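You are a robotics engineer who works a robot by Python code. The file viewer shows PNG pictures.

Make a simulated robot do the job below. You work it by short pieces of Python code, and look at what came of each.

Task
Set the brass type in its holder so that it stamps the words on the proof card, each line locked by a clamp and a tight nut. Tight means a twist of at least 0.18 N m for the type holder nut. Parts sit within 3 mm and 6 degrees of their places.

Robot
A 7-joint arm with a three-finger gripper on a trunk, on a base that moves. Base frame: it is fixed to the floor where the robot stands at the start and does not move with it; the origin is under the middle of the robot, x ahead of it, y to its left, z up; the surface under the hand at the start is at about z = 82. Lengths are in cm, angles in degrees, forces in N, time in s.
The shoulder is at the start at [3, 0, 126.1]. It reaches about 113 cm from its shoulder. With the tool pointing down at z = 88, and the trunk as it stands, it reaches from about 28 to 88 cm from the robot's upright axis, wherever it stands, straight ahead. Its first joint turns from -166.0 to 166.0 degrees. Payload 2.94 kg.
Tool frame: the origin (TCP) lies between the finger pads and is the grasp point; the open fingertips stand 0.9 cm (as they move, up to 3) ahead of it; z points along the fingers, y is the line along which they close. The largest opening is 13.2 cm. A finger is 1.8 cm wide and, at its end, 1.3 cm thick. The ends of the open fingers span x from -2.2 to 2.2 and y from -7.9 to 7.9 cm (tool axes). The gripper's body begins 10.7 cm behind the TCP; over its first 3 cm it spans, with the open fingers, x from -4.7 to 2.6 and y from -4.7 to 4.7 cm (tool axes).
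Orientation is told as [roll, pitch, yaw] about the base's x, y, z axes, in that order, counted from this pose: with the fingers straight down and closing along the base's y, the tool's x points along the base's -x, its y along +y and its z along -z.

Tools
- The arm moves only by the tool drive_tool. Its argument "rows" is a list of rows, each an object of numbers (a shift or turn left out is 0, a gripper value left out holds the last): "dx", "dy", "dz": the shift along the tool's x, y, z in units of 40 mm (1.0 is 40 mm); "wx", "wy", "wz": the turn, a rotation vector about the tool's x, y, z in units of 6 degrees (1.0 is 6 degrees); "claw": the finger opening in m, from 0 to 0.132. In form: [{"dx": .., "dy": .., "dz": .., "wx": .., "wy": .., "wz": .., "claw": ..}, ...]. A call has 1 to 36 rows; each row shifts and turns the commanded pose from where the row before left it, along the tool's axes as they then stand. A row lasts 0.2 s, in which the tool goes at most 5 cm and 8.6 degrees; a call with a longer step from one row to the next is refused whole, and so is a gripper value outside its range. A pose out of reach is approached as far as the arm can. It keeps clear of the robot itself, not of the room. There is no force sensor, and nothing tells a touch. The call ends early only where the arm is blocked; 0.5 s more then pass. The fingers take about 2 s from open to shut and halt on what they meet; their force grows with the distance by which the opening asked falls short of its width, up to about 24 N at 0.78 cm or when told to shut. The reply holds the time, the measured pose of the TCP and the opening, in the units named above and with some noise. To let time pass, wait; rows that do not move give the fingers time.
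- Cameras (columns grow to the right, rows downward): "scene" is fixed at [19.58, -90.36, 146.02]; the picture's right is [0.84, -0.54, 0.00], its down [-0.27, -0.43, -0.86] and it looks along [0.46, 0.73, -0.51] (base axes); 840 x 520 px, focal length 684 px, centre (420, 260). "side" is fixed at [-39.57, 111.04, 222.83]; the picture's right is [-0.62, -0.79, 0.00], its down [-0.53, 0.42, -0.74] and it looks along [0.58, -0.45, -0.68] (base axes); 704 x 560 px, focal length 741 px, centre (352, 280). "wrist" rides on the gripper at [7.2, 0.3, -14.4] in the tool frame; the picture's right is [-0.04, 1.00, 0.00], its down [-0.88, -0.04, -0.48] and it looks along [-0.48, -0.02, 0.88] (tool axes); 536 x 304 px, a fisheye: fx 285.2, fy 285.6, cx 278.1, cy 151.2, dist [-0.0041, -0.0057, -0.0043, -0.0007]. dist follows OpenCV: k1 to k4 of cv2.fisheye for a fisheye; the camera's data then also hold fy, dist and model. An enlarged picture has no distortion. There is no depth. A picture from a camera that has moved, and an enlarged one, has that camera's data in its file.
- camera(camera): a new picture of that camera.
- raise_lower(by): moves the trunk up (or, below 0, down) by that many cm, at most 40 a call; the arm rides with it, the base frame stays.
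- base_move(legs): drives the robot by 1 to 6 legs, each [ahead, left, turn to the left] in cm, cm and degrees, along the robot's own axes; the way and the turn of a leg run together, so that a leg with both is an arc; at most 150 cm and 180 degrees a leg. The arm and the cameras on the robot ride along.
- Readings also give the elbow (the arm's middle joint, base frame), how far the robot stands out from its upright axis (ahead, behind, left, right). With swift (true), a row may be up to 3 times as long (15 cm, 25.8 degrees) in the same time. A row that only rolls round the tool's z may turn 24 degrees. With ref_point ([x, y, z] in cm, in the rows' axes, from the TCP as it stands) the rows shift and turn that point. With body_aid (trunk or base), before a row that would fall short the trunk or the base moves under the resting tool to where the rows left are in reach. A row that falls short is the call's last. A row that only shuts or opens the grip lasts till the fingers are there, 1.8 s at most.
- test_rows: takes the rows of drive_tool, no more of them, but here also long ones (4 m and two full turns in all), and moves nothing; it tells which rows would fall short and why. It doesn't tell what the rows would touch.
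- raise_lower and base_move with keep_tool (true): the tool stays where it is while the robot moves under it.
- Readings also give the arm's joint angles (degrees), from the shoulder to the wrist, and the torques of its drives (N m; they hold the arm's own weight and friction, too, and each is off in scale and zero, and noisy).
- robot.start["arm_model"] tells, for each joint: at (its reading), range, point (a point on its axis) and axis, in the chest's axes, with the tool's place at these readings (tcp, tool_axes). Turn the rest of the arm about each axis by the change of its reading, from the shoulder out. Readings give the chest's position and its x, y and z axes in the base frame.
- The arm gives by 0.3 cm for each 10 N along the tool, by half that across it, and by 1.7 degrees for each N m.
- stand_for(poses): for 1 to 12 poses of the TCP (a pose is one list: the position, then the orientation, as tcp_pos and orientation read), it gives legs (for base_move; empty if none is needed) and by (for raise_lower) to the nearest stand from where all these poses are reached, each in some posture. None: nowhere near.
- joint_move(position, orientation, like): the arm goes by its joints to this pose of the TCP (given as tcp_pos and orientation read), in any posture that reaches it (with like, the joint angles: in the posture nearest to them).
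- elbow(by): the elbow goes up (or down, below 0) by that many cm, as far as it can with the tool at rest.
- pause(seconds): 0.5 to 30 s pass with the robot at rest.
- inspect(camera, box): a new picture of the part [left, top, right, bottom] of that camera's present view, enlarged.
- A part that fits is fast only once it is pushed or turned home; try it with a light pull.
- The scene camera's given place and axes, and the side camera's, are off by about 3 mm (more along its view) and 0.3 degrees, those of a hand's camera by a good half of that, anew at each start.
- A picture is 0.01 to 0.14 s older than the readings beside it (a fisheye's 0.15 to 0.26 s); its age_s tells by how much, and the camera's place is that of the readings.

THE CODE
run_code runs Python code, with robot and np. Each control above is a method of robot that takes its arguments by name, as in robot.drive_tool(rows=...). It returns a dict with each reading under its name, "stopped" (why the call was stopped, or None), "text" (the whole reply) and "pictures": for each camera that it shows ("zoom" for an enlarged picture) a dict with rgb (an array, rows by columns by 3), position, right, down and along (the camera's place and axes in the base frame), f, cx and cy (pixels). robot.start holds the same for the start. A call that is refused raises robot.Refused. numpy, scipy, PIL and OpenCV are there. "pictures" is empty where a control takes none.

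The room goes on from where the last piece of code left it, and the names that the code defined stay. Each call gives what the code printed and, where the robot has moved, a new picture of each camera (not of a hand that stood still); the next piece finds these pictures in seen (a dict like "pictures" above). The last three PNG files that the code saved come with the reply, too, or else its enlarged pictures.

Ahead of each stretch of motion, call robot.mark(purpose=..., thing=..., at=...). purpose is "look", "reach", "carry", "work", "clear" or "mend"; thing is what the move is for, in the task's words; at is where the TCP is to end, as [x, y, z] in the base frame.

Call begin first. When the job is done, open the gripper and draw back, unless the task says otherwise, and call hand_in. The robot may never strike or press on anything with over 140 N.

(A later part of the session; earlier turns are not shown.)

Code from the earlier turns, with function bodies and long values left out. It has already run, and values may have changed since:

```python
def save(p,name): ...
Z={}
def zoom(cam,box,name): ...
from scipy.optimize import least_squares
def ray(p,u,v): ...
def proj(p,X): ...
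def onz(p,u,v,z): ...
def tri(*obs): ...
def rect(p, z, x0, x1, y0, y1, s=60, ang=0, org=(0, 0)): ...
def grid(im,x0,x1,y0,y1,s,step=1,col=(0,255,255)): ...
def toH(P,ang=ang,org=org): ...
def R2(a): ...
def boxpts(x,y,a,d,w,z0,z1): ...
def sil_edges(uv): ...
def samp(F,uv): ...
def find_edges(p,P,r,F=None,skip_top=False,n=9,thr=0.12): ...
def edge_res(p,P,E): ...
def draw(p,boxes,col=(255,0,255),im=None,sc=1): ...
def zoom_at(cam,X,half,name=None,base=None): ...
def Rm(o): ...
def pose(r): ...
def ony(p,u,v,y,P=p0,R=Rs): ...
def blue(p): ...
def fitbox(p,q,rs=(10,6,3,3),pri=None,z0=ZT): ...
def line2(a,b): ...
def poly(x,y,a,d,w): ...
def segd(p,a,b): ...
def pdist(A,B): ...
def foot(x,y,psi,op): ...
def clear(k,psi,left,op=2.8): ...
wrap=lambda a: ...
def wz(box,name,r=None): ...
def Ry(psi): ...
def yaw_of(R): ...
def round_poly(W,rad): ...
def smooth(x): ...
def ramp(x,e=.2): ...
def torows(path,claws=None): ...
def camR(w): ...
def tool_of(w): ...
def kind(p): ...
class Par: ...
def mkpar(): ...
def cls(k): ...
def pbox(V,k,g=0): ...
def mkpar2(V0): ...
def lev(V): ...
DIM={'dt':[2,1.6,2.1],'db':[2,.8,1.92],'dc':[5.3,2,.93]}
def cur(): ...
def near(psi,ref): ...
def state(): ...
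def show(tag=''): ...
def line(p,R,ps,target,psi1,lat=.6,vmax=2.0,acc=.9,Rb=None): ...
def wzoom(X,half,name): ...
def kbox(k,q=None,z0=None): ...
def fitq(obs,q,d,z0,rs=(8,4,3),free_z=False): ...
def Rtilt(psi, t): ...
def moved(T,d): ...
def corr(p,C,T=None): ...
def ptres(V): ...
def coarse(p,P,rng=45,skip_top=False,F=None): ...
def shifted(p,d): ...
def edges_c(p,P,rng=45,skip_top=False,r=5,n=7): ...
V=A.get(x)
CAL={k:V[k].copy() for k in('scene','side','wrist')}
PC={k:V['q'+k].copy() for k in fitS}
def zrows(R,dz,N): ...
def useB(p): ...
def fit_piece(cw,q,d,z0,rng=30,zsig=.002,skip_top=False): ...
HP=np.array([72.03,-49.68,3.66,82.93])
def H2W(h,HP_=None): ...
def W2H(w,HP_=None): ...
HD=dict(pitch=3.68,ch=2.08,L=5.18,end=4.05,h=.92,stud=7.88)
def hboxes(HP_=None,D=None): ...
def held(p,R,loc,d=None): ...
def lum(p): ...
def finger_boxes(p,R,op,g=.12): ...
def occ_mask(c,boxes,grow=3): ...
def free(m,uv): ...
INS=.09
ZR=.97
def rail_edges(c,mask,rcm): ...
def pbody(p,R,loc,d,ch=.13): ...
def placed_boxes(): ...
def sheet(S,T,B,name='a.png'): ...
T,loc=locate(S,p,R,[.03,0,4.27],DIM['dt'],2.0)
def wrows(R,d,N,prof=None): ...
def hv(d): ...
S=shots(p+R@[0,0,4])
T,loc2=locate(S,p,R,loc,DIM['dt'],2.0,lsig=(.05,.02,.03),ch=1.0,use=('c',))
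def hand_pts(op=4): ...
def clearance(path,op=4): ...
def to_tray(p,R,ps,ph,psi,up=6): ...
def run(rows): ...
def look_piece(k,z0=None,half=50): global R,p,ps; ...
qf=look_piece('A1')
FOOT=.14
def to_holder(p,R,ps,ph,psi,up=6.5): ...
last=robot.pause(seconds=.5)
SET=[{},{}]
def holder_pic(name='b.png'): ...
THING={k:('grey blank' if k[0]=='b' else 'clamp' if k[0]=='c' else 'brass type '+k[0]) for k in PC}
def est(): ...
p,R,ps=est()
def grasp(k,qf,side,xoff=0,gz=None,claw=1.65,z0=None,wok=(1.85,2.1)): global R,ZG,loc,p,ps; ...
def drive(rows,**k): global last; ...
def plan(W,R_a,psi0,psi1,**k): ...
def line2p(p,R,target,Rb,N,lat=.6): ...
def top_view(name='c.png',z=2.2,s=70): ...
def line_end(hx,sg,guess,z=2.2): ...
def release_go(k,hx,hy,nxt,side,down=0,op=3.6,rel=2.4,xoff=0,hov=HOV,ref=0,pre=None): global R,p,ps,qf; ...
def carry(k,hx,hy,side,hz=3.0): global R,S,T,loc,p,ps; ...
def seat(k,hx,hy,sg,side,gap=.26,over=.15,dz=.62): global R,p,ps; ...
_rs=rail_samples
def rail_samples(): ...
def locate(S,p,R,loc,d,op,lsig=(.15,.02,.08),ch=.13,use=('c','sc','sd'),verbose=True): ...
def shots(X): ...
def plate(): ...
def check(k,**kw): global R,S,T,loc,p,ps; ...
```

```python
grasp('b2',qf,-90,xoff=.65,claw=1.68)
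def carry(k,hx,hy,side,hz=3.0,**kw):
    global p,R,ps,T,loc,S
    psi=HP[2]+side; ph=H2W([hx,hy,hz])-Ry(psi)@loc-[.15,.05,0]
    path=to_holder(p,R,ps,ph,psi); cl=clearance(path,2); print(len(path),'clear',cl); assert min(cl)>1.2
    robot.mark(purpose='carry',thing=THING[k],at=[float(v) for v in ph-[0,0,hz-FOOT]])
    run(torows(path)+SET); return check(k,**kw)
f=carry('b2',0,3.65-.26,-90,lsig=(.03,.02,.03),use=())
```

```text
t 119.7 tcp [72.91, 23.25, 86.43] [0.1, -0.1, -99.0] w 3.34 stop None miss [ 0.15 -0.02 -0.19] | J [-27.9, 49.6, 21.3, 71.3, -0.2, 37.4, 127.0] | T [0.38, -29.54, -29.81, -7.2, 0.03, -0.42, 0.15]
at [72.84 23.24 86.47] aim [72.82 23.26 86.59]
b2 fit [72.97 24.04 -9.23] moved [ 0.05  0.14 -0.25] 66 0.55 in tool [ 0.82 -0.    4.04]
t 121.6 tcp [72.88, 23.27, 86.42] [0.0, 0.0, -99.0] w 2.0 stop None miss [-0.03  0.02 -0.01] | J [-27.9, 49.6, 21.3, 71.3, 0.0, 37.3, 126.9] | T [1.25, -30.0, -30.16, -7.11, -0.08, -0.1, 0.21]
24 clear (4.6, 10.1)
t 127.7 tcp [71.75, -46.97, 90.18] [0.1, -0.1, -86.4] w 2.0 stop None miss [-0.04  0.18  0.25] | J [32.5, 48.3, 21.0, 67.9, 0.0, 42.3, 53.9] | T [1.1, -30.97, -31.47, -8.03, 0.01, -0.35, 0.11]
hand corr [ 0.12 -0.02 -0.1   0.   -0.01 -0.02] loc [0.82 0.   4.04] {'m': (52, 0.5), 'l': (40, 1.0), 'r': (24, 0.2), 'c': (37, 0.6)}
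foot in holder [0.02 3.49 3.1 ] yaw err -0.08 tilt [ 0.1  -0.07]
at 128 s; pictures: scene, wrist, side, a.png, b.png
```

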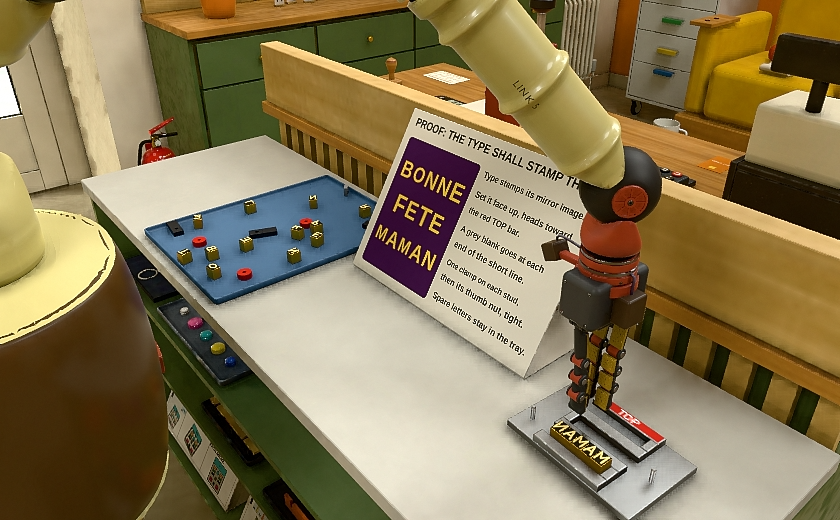

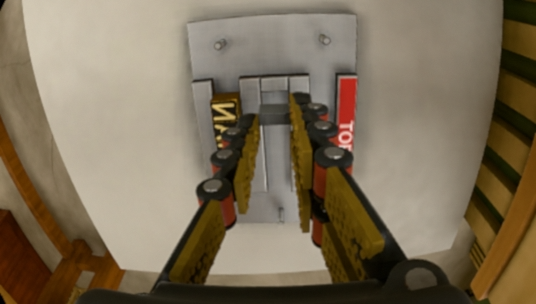

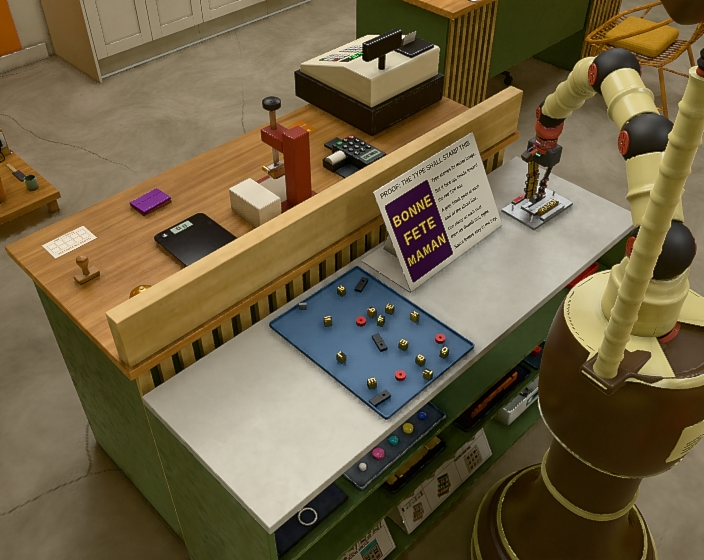

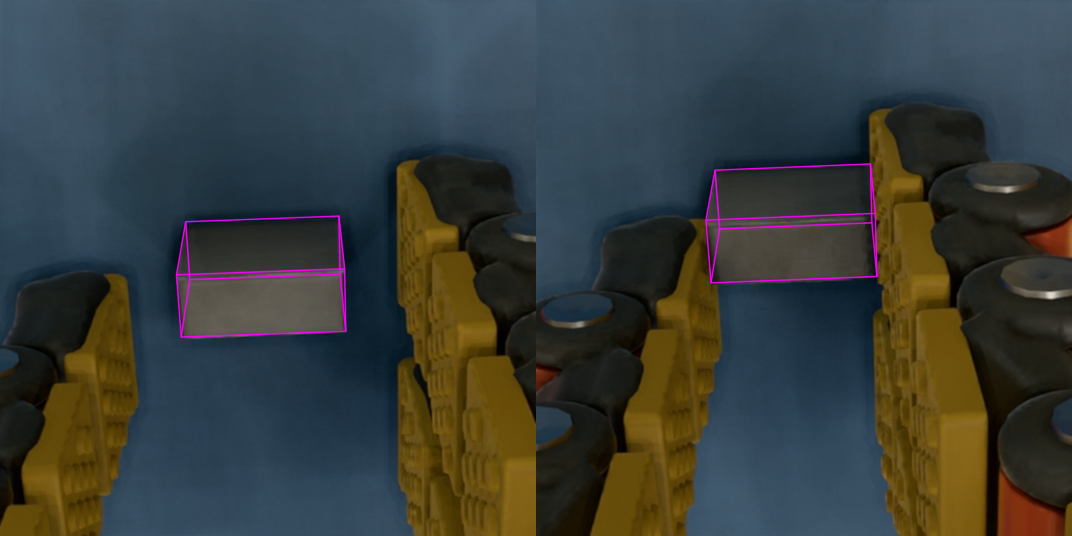

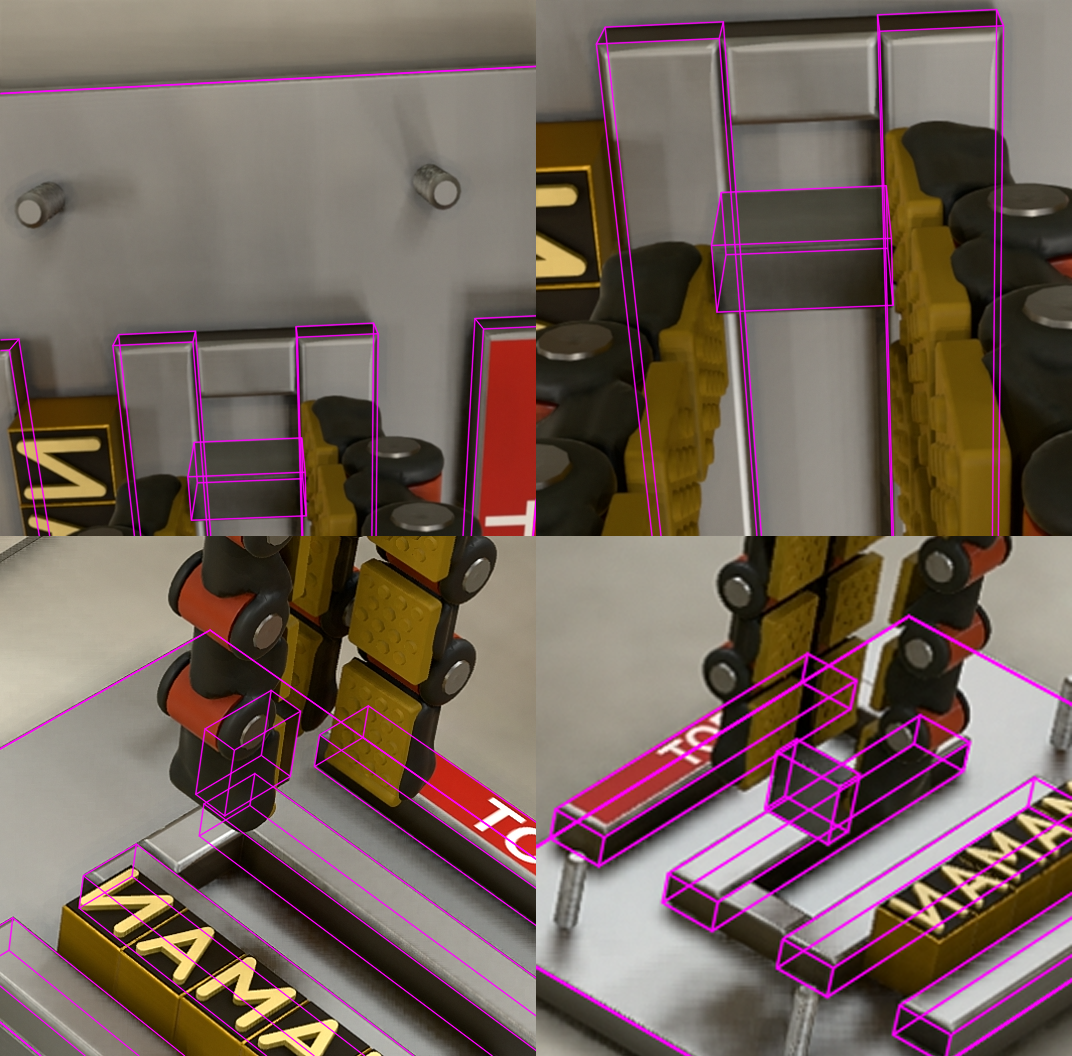

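```python
def seat(k,hx,hy,sg,side,gap=.26,over=.15,dz=.62,use=('c',)):
    global p,R,ps
    Rg=Ry(near(HP[2]+side,ps)); tgt=H2W([hx,hy-sg*gap,FOOT])-Rg@loc
    dv=T[0][2]-tgt[2]; dr=p[2]-(ZG+dz); print('way down: pictures %.2f readings %.2f'%(dv,dr)); tgt[2]=T[0][2]-(.35*dv+.65*dr)+.06
    rows=torows(line2p(T[0],T[1],tgt,Rg,6,lat=.4))+wrows(Rg,hv([0,sg*(gap+over),-.04]),2)+SET
    drive(rows); f=check(k,lsig=(.06,.02,.04),ch=1.0,use=use); return f
f=seat('b2',-.01,3.65,1,-90,gap=.25,over=.05,use=())
```

```text
way down: pictures 2.97 readings 3.08
t 129.9 tcp [71.74, -46.85, 87.22] [0.1, -0.2, -86.4] w 2.0 stop None miss [ 0.02 -0.08  0.06] | J [32.4, 51.8, 19.6, 68.0, -0.2, 40.2, 54.2] | T [-1.54, -28.65, -27.17, -6.09, 0.73, 0.2, 0.08]
hand corr [ 0.14  0.09 -0.1   0.   -0.01 -0.  ] loc [0.82 0.   4.04] {'m': (28, 0.1), 'l': (38, 0.7), 'r': (18, 0.2), 'c': (14, 0.9)}
foot in holder [0.02 3.68 0.14] yaw err -0.07 tilt [ 0.1  -0.19]
at 130 s; pictures: scene, wrist, side, b.png
```

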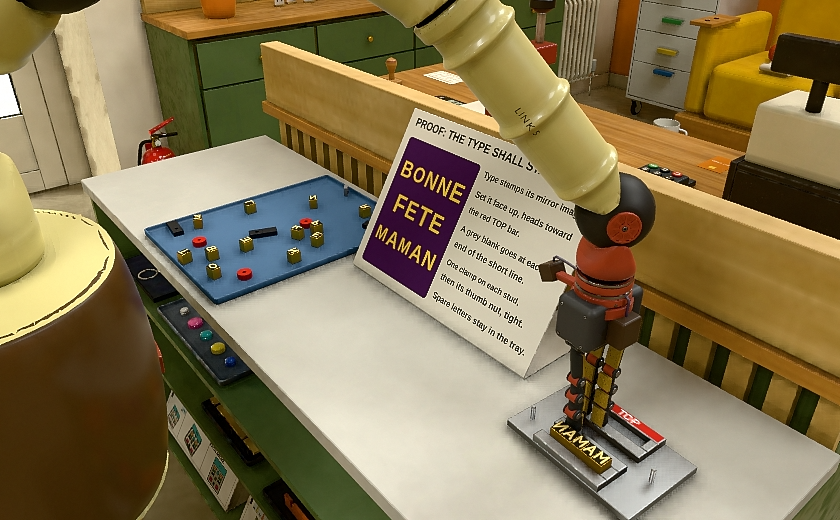

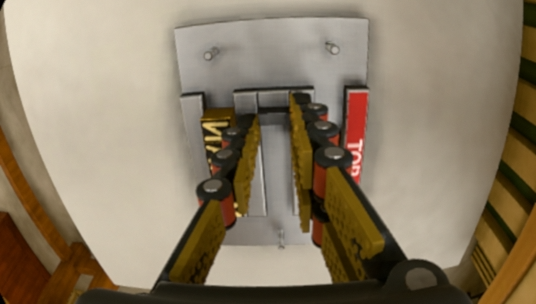

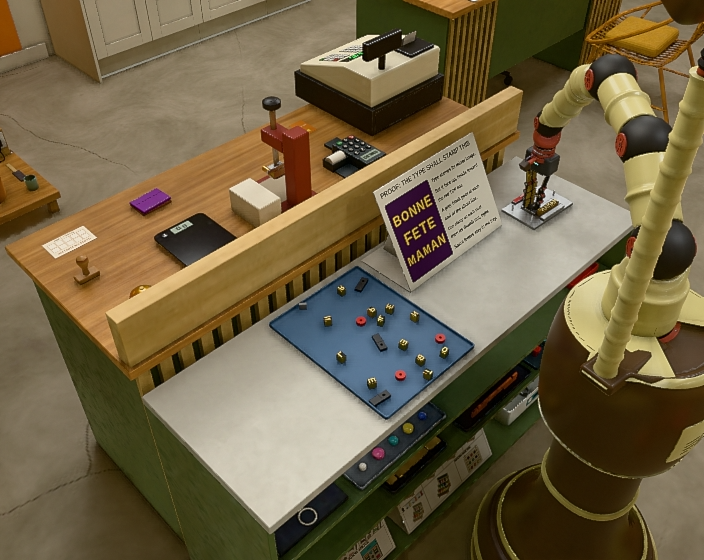

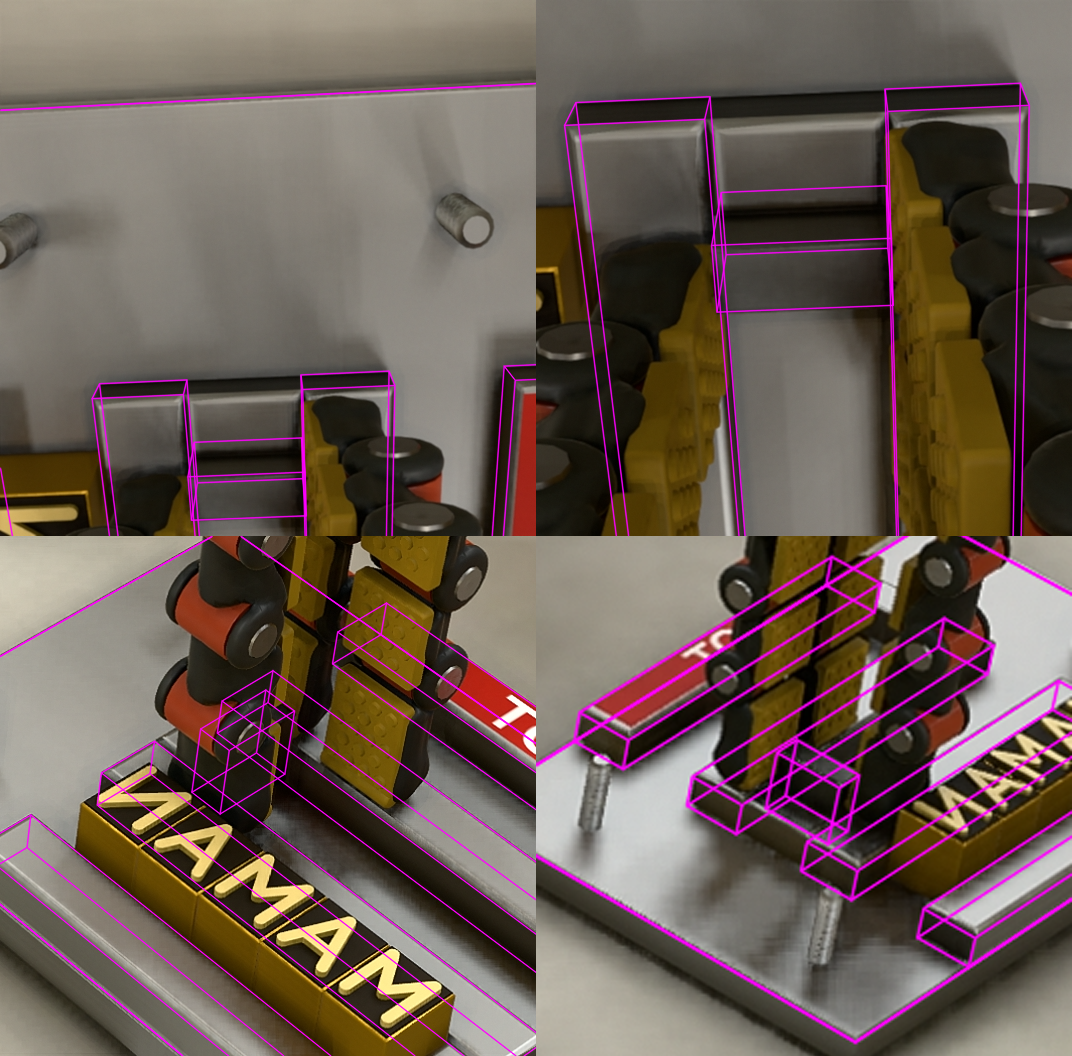

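```python
left=['E3','T','E1','F','b1','B','O','N2','N3','E2','P','R','L']; print(clear('E3',116,left,3.6),clear('T',109,left,3.2),clear('F',30,[k for k in left if k!='E3'],3.2))
release_go('b2',0,3.65,'E3',-90,op=3.6,rel=2.36,xoff=.15,ref=90,pre=wrows(R,hv([0,-.05,.04]),1))
```

```text
(np.float64(1.6300112755239289), 'P') (np.float64(1.069961764166152), 'B') (np.float64(1.254034777234213), 'P')
t 130.7 tcp [71.76, -47.02, 87.11] [0.2, 0.4, -86.3] w 2.33 stop None miss [ 0.02 -0.12 -0.15] | J [32.6, 51.9, 19.5, 67.9, 0.5, 40.3, 53.4] | T [1.19, -28.45, -29.38, -7.33, 0.21, -0.27, 0.12]
32 clear (4.0, 18.6)
t 138.1 tcp [64.99, 16.74, 88.96] [-0.2, 0.0, 116.2] w 3.58 stop None miss [ 0.1 -0.  -0.1] | J [-25.9, 34.6, 29.8, 86.9, 0.1, 28.3, -90.3] | T [1.18, -25.02, -27.64, -5.19, 0.13, -0.26, 0.05]
[64.97 16.77 88.98] [64.91 16.78 89.09] 116.18055457601123 [0.09 0.02]
E3 fit [  64.99   16.36 -154.11] moved [ 0.02 -0.29 -0.35] 66 0.33 in tool [0.38 0.17 6.55]
at 138 s; pictures: scene, wrist, side, a.png, b.png
```

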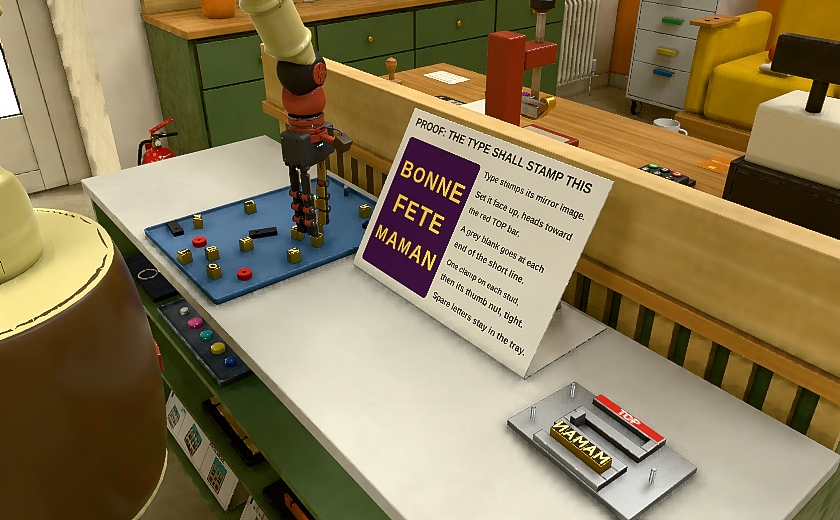

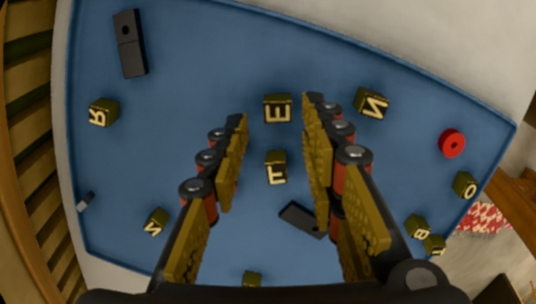

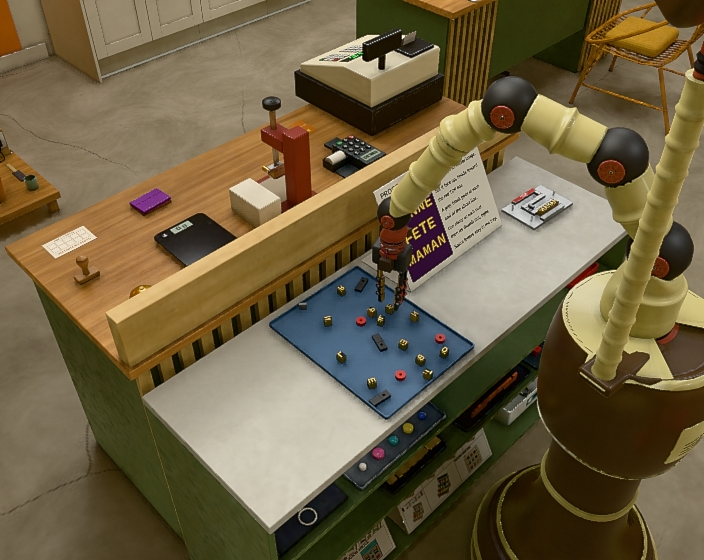

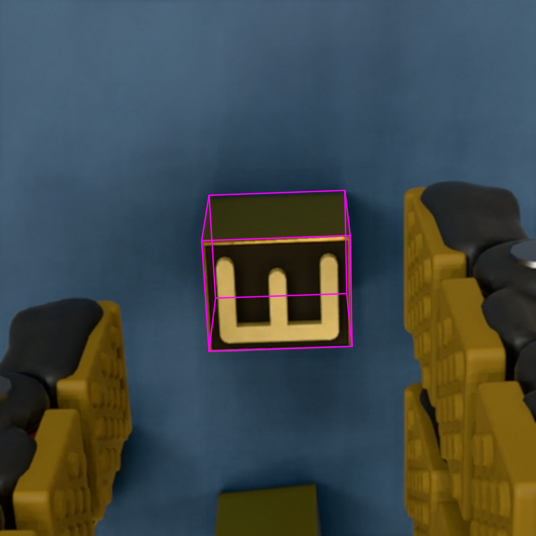

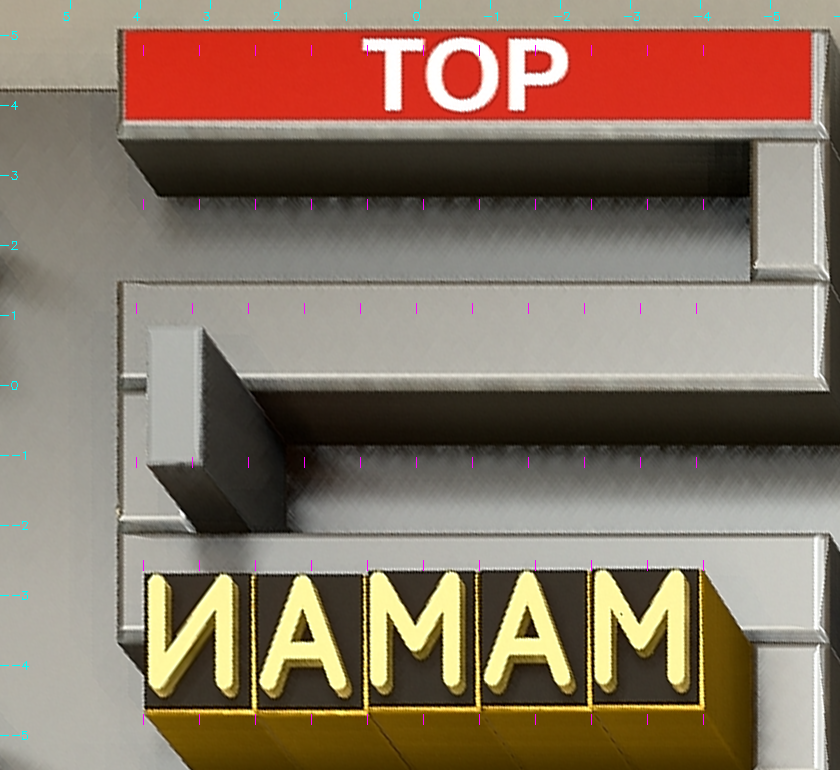

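```python
def blend(k,qf,w=.45):
    d=qf[:3]-PC[k]
    return PC[k]+d*[w,w,1] if np.linalg.norm(d[:2])<.45 else qf[:3]
grasp('E3',blend('E3',qf),-90,xoff=.15)
f=carry('E3',0,2.45-.26,-90)
```

```text
t 139.5 tcp [64.87, 16.69, 86.61] [-0.2, 0.0, 116.1] w 3.58 stop None miss [-0.07  0.07  0.04] | J [-25.9, 36.8, 30.6, 85.7, 0.0, 26.5, -90.3] | T [0.54, -25.12, -26.72, -5.64, -0.04, -0.3, 0.17]
at [64.83 16.69 86.61] aim [64.91 16.65 86.59]
E3 fit [  64.87   16.55 -154.06] moved [-0.1   0.03  0.05] 55 0.55 in tool [0.15 0.04 4.18]
t 141.2 tcp [64.83, 16.64, 86.67] [0.0, 0.1, 116.1] w 1.99 stop None miss [-0.04 -0.05  0.06] | J [-25.8, 36.9, 30.5, 85.6, -0.1, 26.8, -90.2] | T [0.64, -25.88, -27.49, -5.48, -0.07, -0.21, 0.2]
33 clear (5.2, 18.7)
t 148.8 tcp [71.73, -47.78, 89.99] [-0.1, 0.0, -86.4] w 1.99 stop None miss [-0.05 -0.08 -0.15] | J [33.0, 48.6, 21.8, 66.3, 0.0, 43.1, 53.4] | T [0.85, -31.1, -31.77, -8.03, 0.21, -0.2, 0.07]
hand corr [ 0.12  0.05 -0.18 -0.01 -0.02 -0.05] loc [ 0.08 -0.01  4.18] {'m': (40, 0.4), 'l': (41, 0.4), 'r': (24, 0.3), 'c': (19, 0.4), 'pc': (21, 0.3), 'psc': (13, 0.1), 'psd': (15, 1.2)}
foot in holder [-0.06  2.06  2.7 ] yaw err -0.15 tilt [-0.07  0.05]
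at 149 s; pictures: scene, wrist, side, a.png, b.png
```

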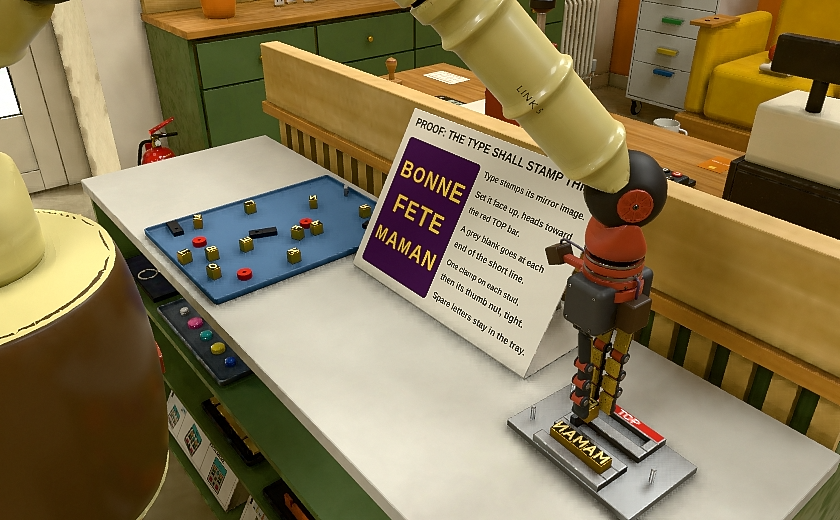

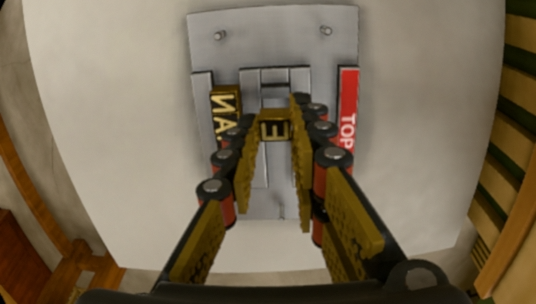

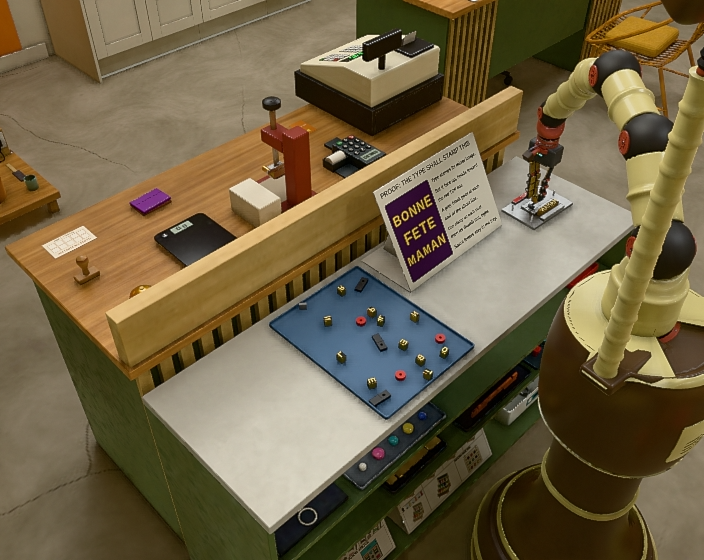

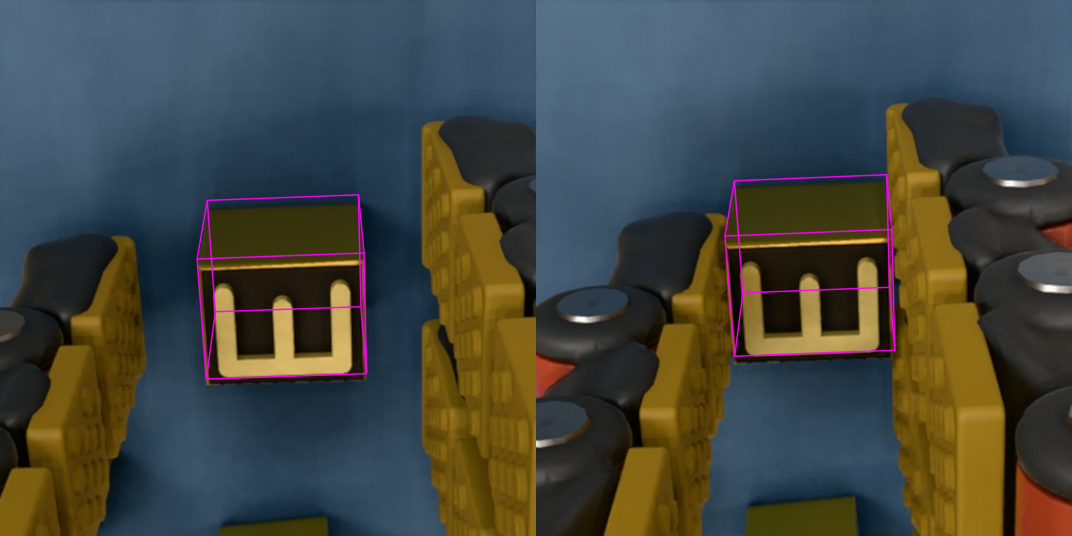

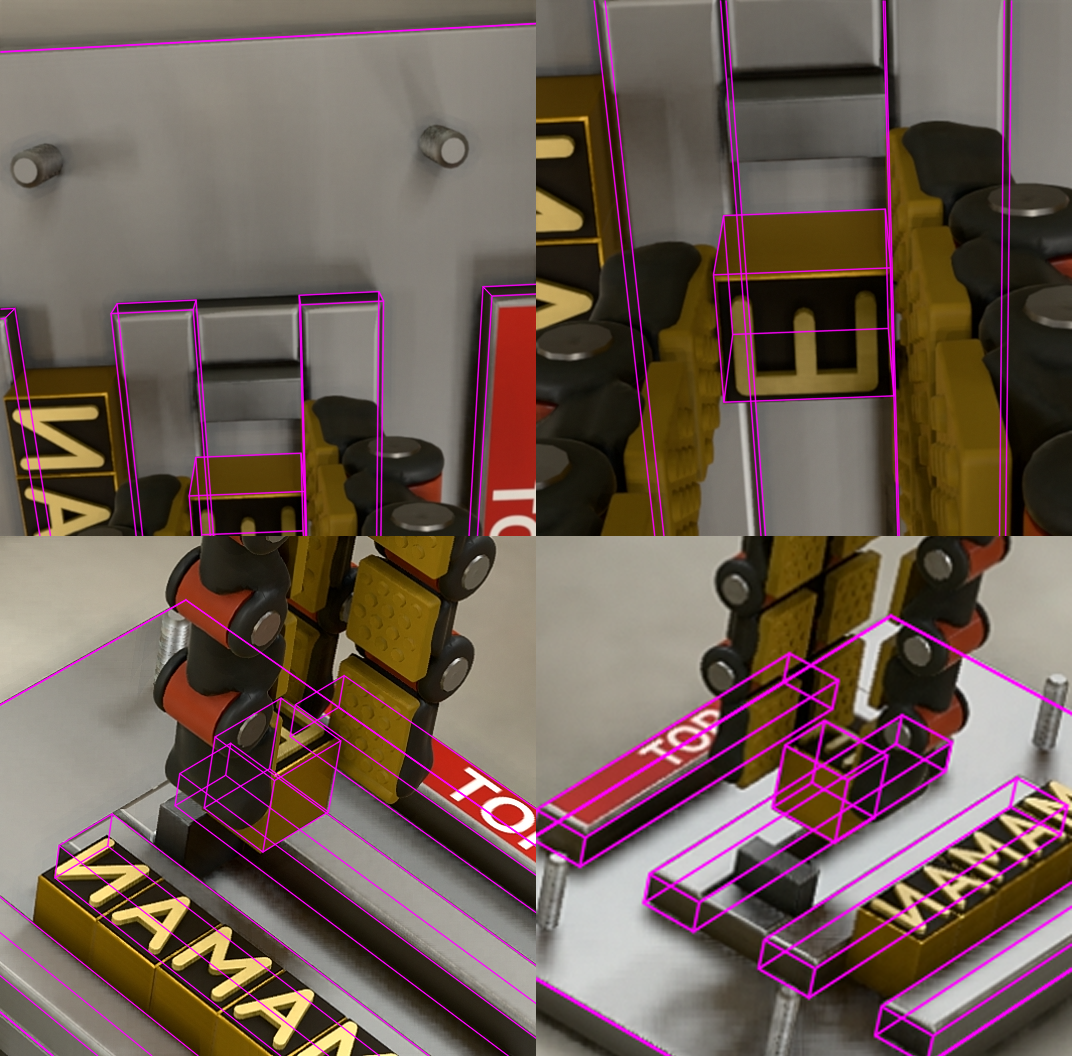

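```python
f=seat('E3',0,2.45,1,-90,gap=.3,over=.03)
```

```text
way down: pictures 2.56 readings 2.73
t 150.8 tcp [71.77, -47.5, 87.39] [-0.2, -0.3, -86.3] w 1.99 stop None miss [ 0.01 -0.14  0.05] | J [32.7, 50.5, 22.5, 65.4, -0.4, 41.2, 54.1] | T [-3.72, -29.39, -29.04, -6.8, 1.28, 0.56, 0.17]
hand corr [ 0.11  0.14 -0.1   0.01 -0.01 -0.01] loc [ 0.06 -0.01  4.18] {'m': (36, 0.2), 'l': (46, 1.2), 'r': (24, 0.2), 'c': (23, 0.5), 'pc': (9, 0.0)}
foot in holder [-0.02  2.41  0.22] yaw err 0.02 tilt [-0.09 -0.24]
at 151 s; pictures: scene, wrist, side, b.png
```

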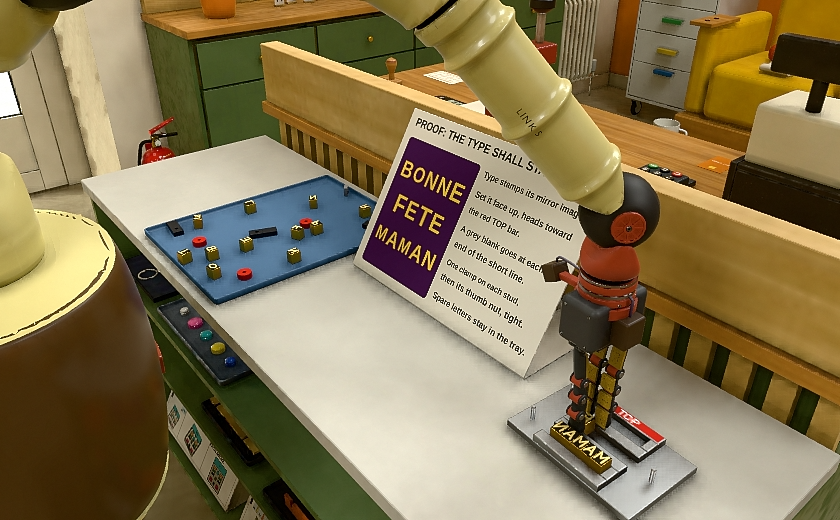

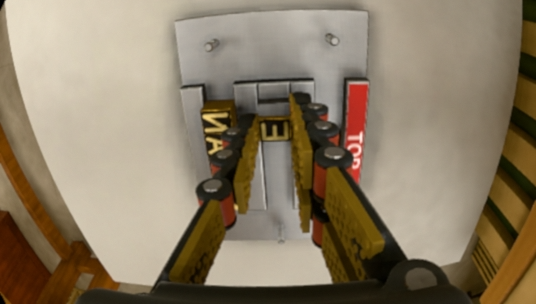

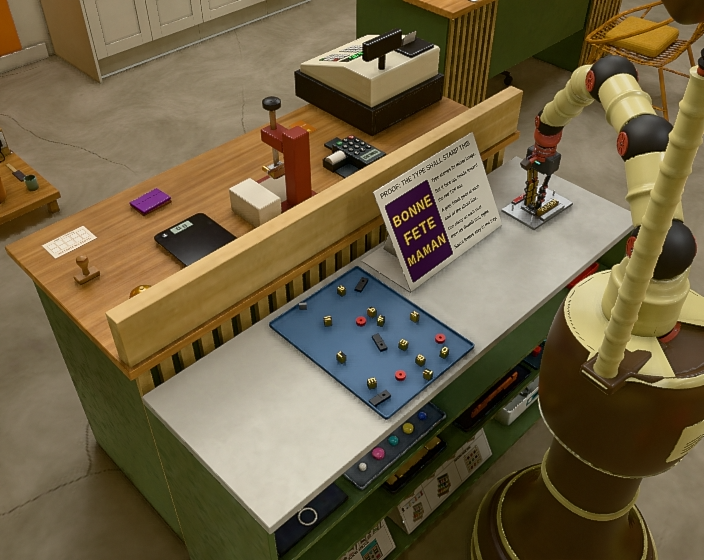

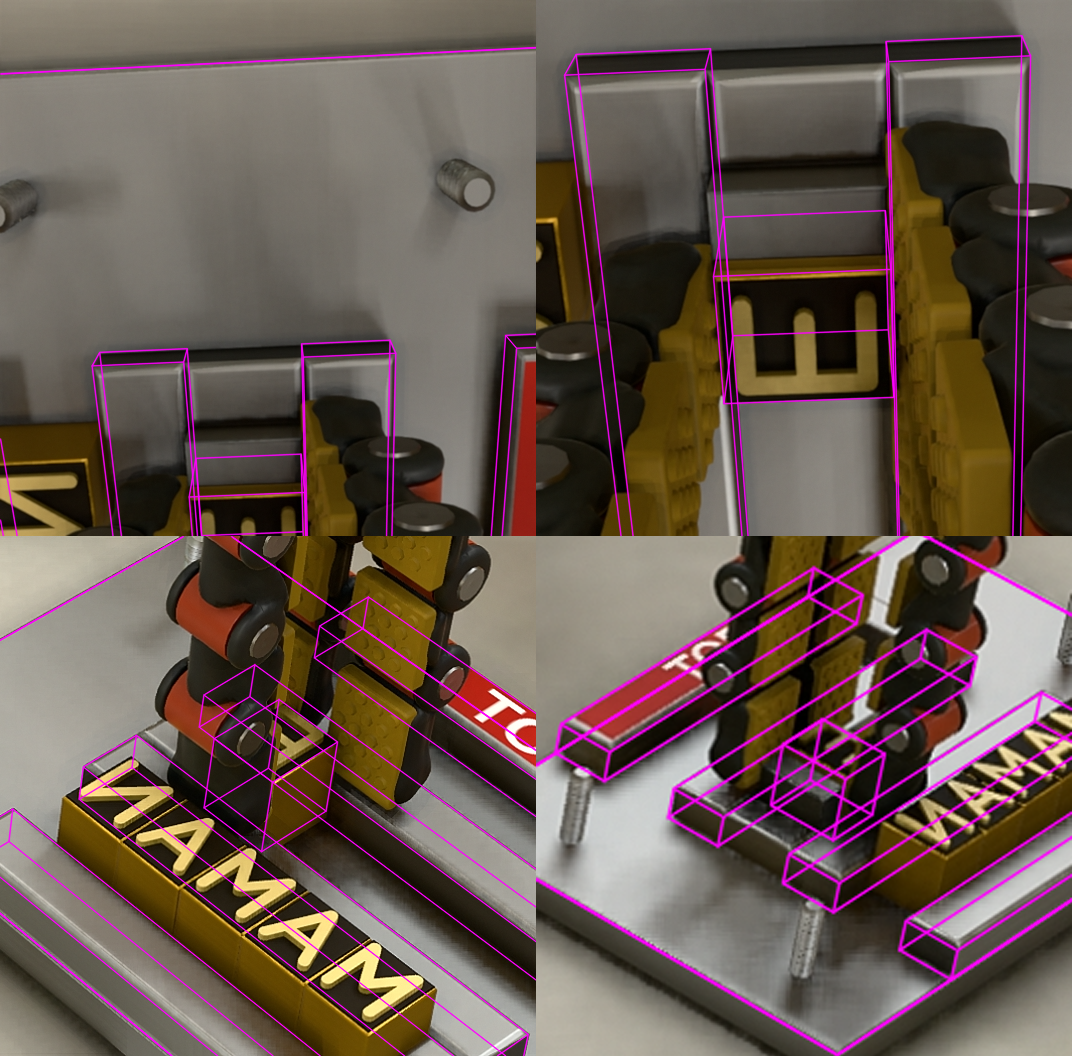

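```python
release_go('E3',0,2.45,'T',-90,op=3.3,rel=2.36,xoff=.18,ref=90,pre=wrows(R,hv([0,-.13,-.03]),1))
```

```text
t 151.7 tcp [71.87, -47.39, 87.44] [0.1, -0.1, -86.3] w 2.33 stop None miss [0.09 0.24 0.08] | J [32.8, 50.6, 22.5, 65.4, 0.2, 41.1, 53.4] | T [-0.52, -29.49, -29.3, -6.25, 0.88, 0.54, 0.05]
32 clear (6.0, 19.4)
t 159.2 tcp [41.85, 24.1, 89.23] [-0.2, -0.1, 108.6] w 3.28 stop None miss [-0.05 -0.01  0.08] | J [-47.9, 18.8, 41.2, 103.9, -0.3, 15.6, -60.4] | T [1.01, -19.22, -22.51, -3.16, 0.17, -0.2, 0.06]
[41.83 24.07 89.16] [41.86 24.13 89.09] 108.59308354421377 [0.15 0.07]
T fit [  41.77   23.8  -161.53] moved [-0.15 -0.16 -0.28] 66 0.61 in tool [0.24 0.17 6.73]
at 159 s; pictures: scene, wrist, side, a.png, b.png
```

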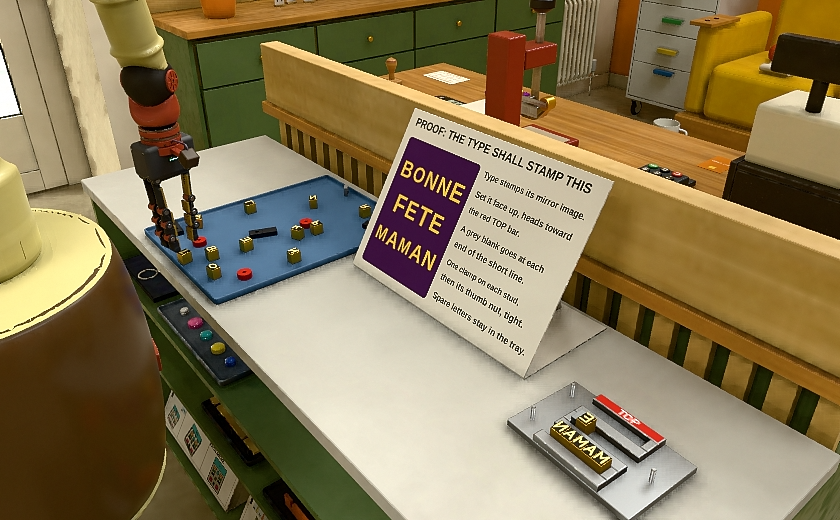

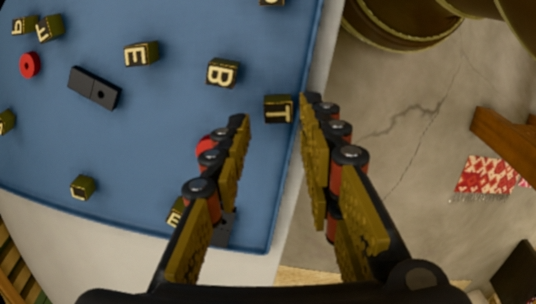

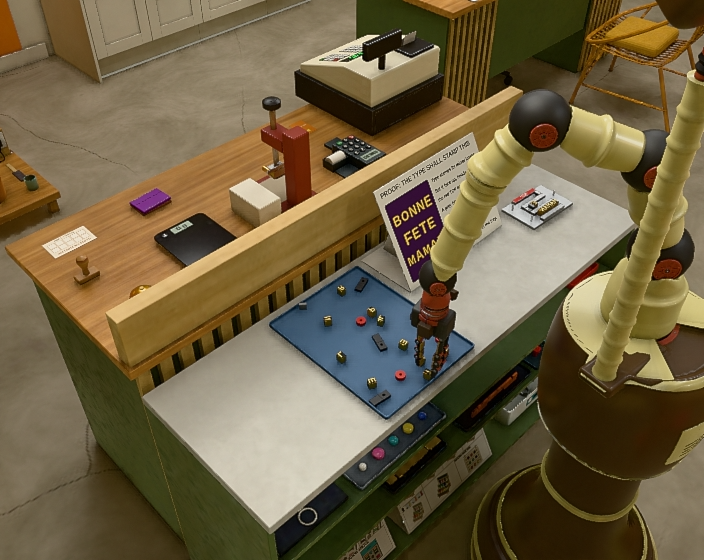

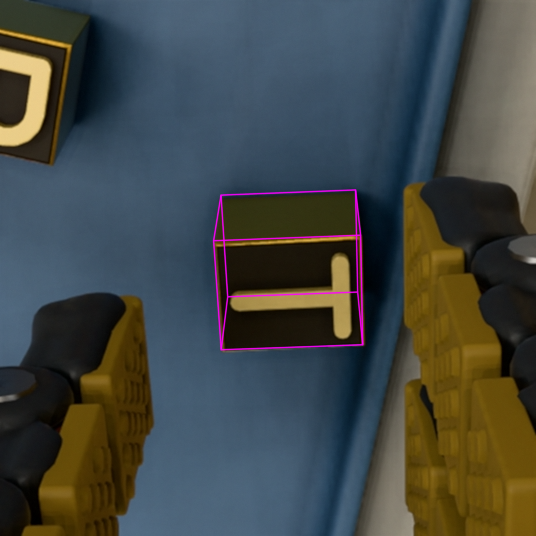

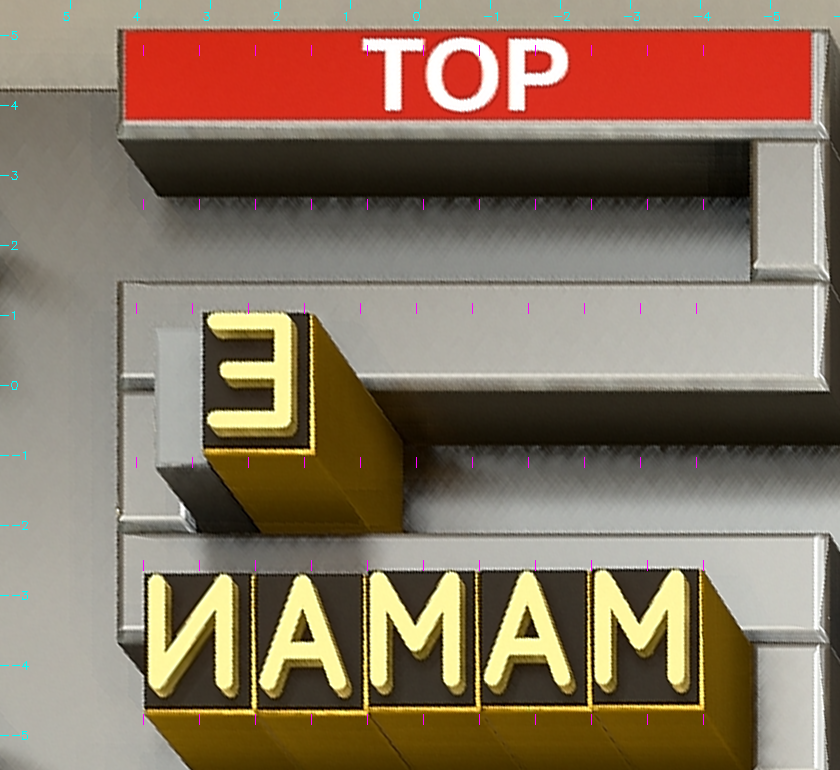

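```python
grasp('T',blend('T',qf),-90,xoff=.18)
f=carry('T',0,.42,-90)
```

```text
t 160.6 tcp [41.9, 24.17, 86.58] [-0.2, -0.1, 108.5] w 3.28 stop None miss [ 0.09  0.09 -0.08] | J [-47.9, 21.8, 42.5, 102.1, -0.3, 13.3, -60.3] | T [1.5, -18.65, -22.88, -3.2, -0.06, -0.14, 0.08]
at [41.82 24.16 86.59] aim [41.79 24.06 86.59]
T fit [  41.78   23.97 -161.19] moved [-0.07  0.09  0.35] 66 0.35 in tool [0.17 0.11 4.16]
t 162.1 tcp [41.87, 24.19, 86.68] [0.0, 0.1, 108.6] w 2.02 stop None miss [-0.03  0.02  0.1 ] | J [-48.0, 21.9, 42.4, 102.0, -0.3, 13.6, -60.3] | T [1.26, -19.34, -23.18, -3.42, 0.23, -0.14, 0.04]
32 clear (7.5, 19.8)
t 169.6 tcp [71.93, -49.48, 90.18] [0.0, 0.0, -86.1] w 2.02 stop None miss [-0.02 -0.05  0.03] | J [34.1, 49.0, 23.2, 62.8, 0.1, 44.6, 51.9] | T [1.74, -30.91, -33.07, -8.75, 0.27, -0.06, 0.05]
hand corr [ 0.16  0.07 -0.24  0.   -0.01 -0.01] loc [ 0.15 -0.01  4.18] {'m': (38, 1.0), 'l': (47, 0.7), 'r': (31, 0.3), 'c': (10, 0.2), 'pc': (22, 0.2), 'psc': (9, 0.3), 'psd': (10, 0.4)}
foot in holder [0.04 0.46 2.84] yaw err 0.24 tilt [ 0.14 -0.05]
at 170 s; pictures: scene, wrist, side, a.png, b.png
```

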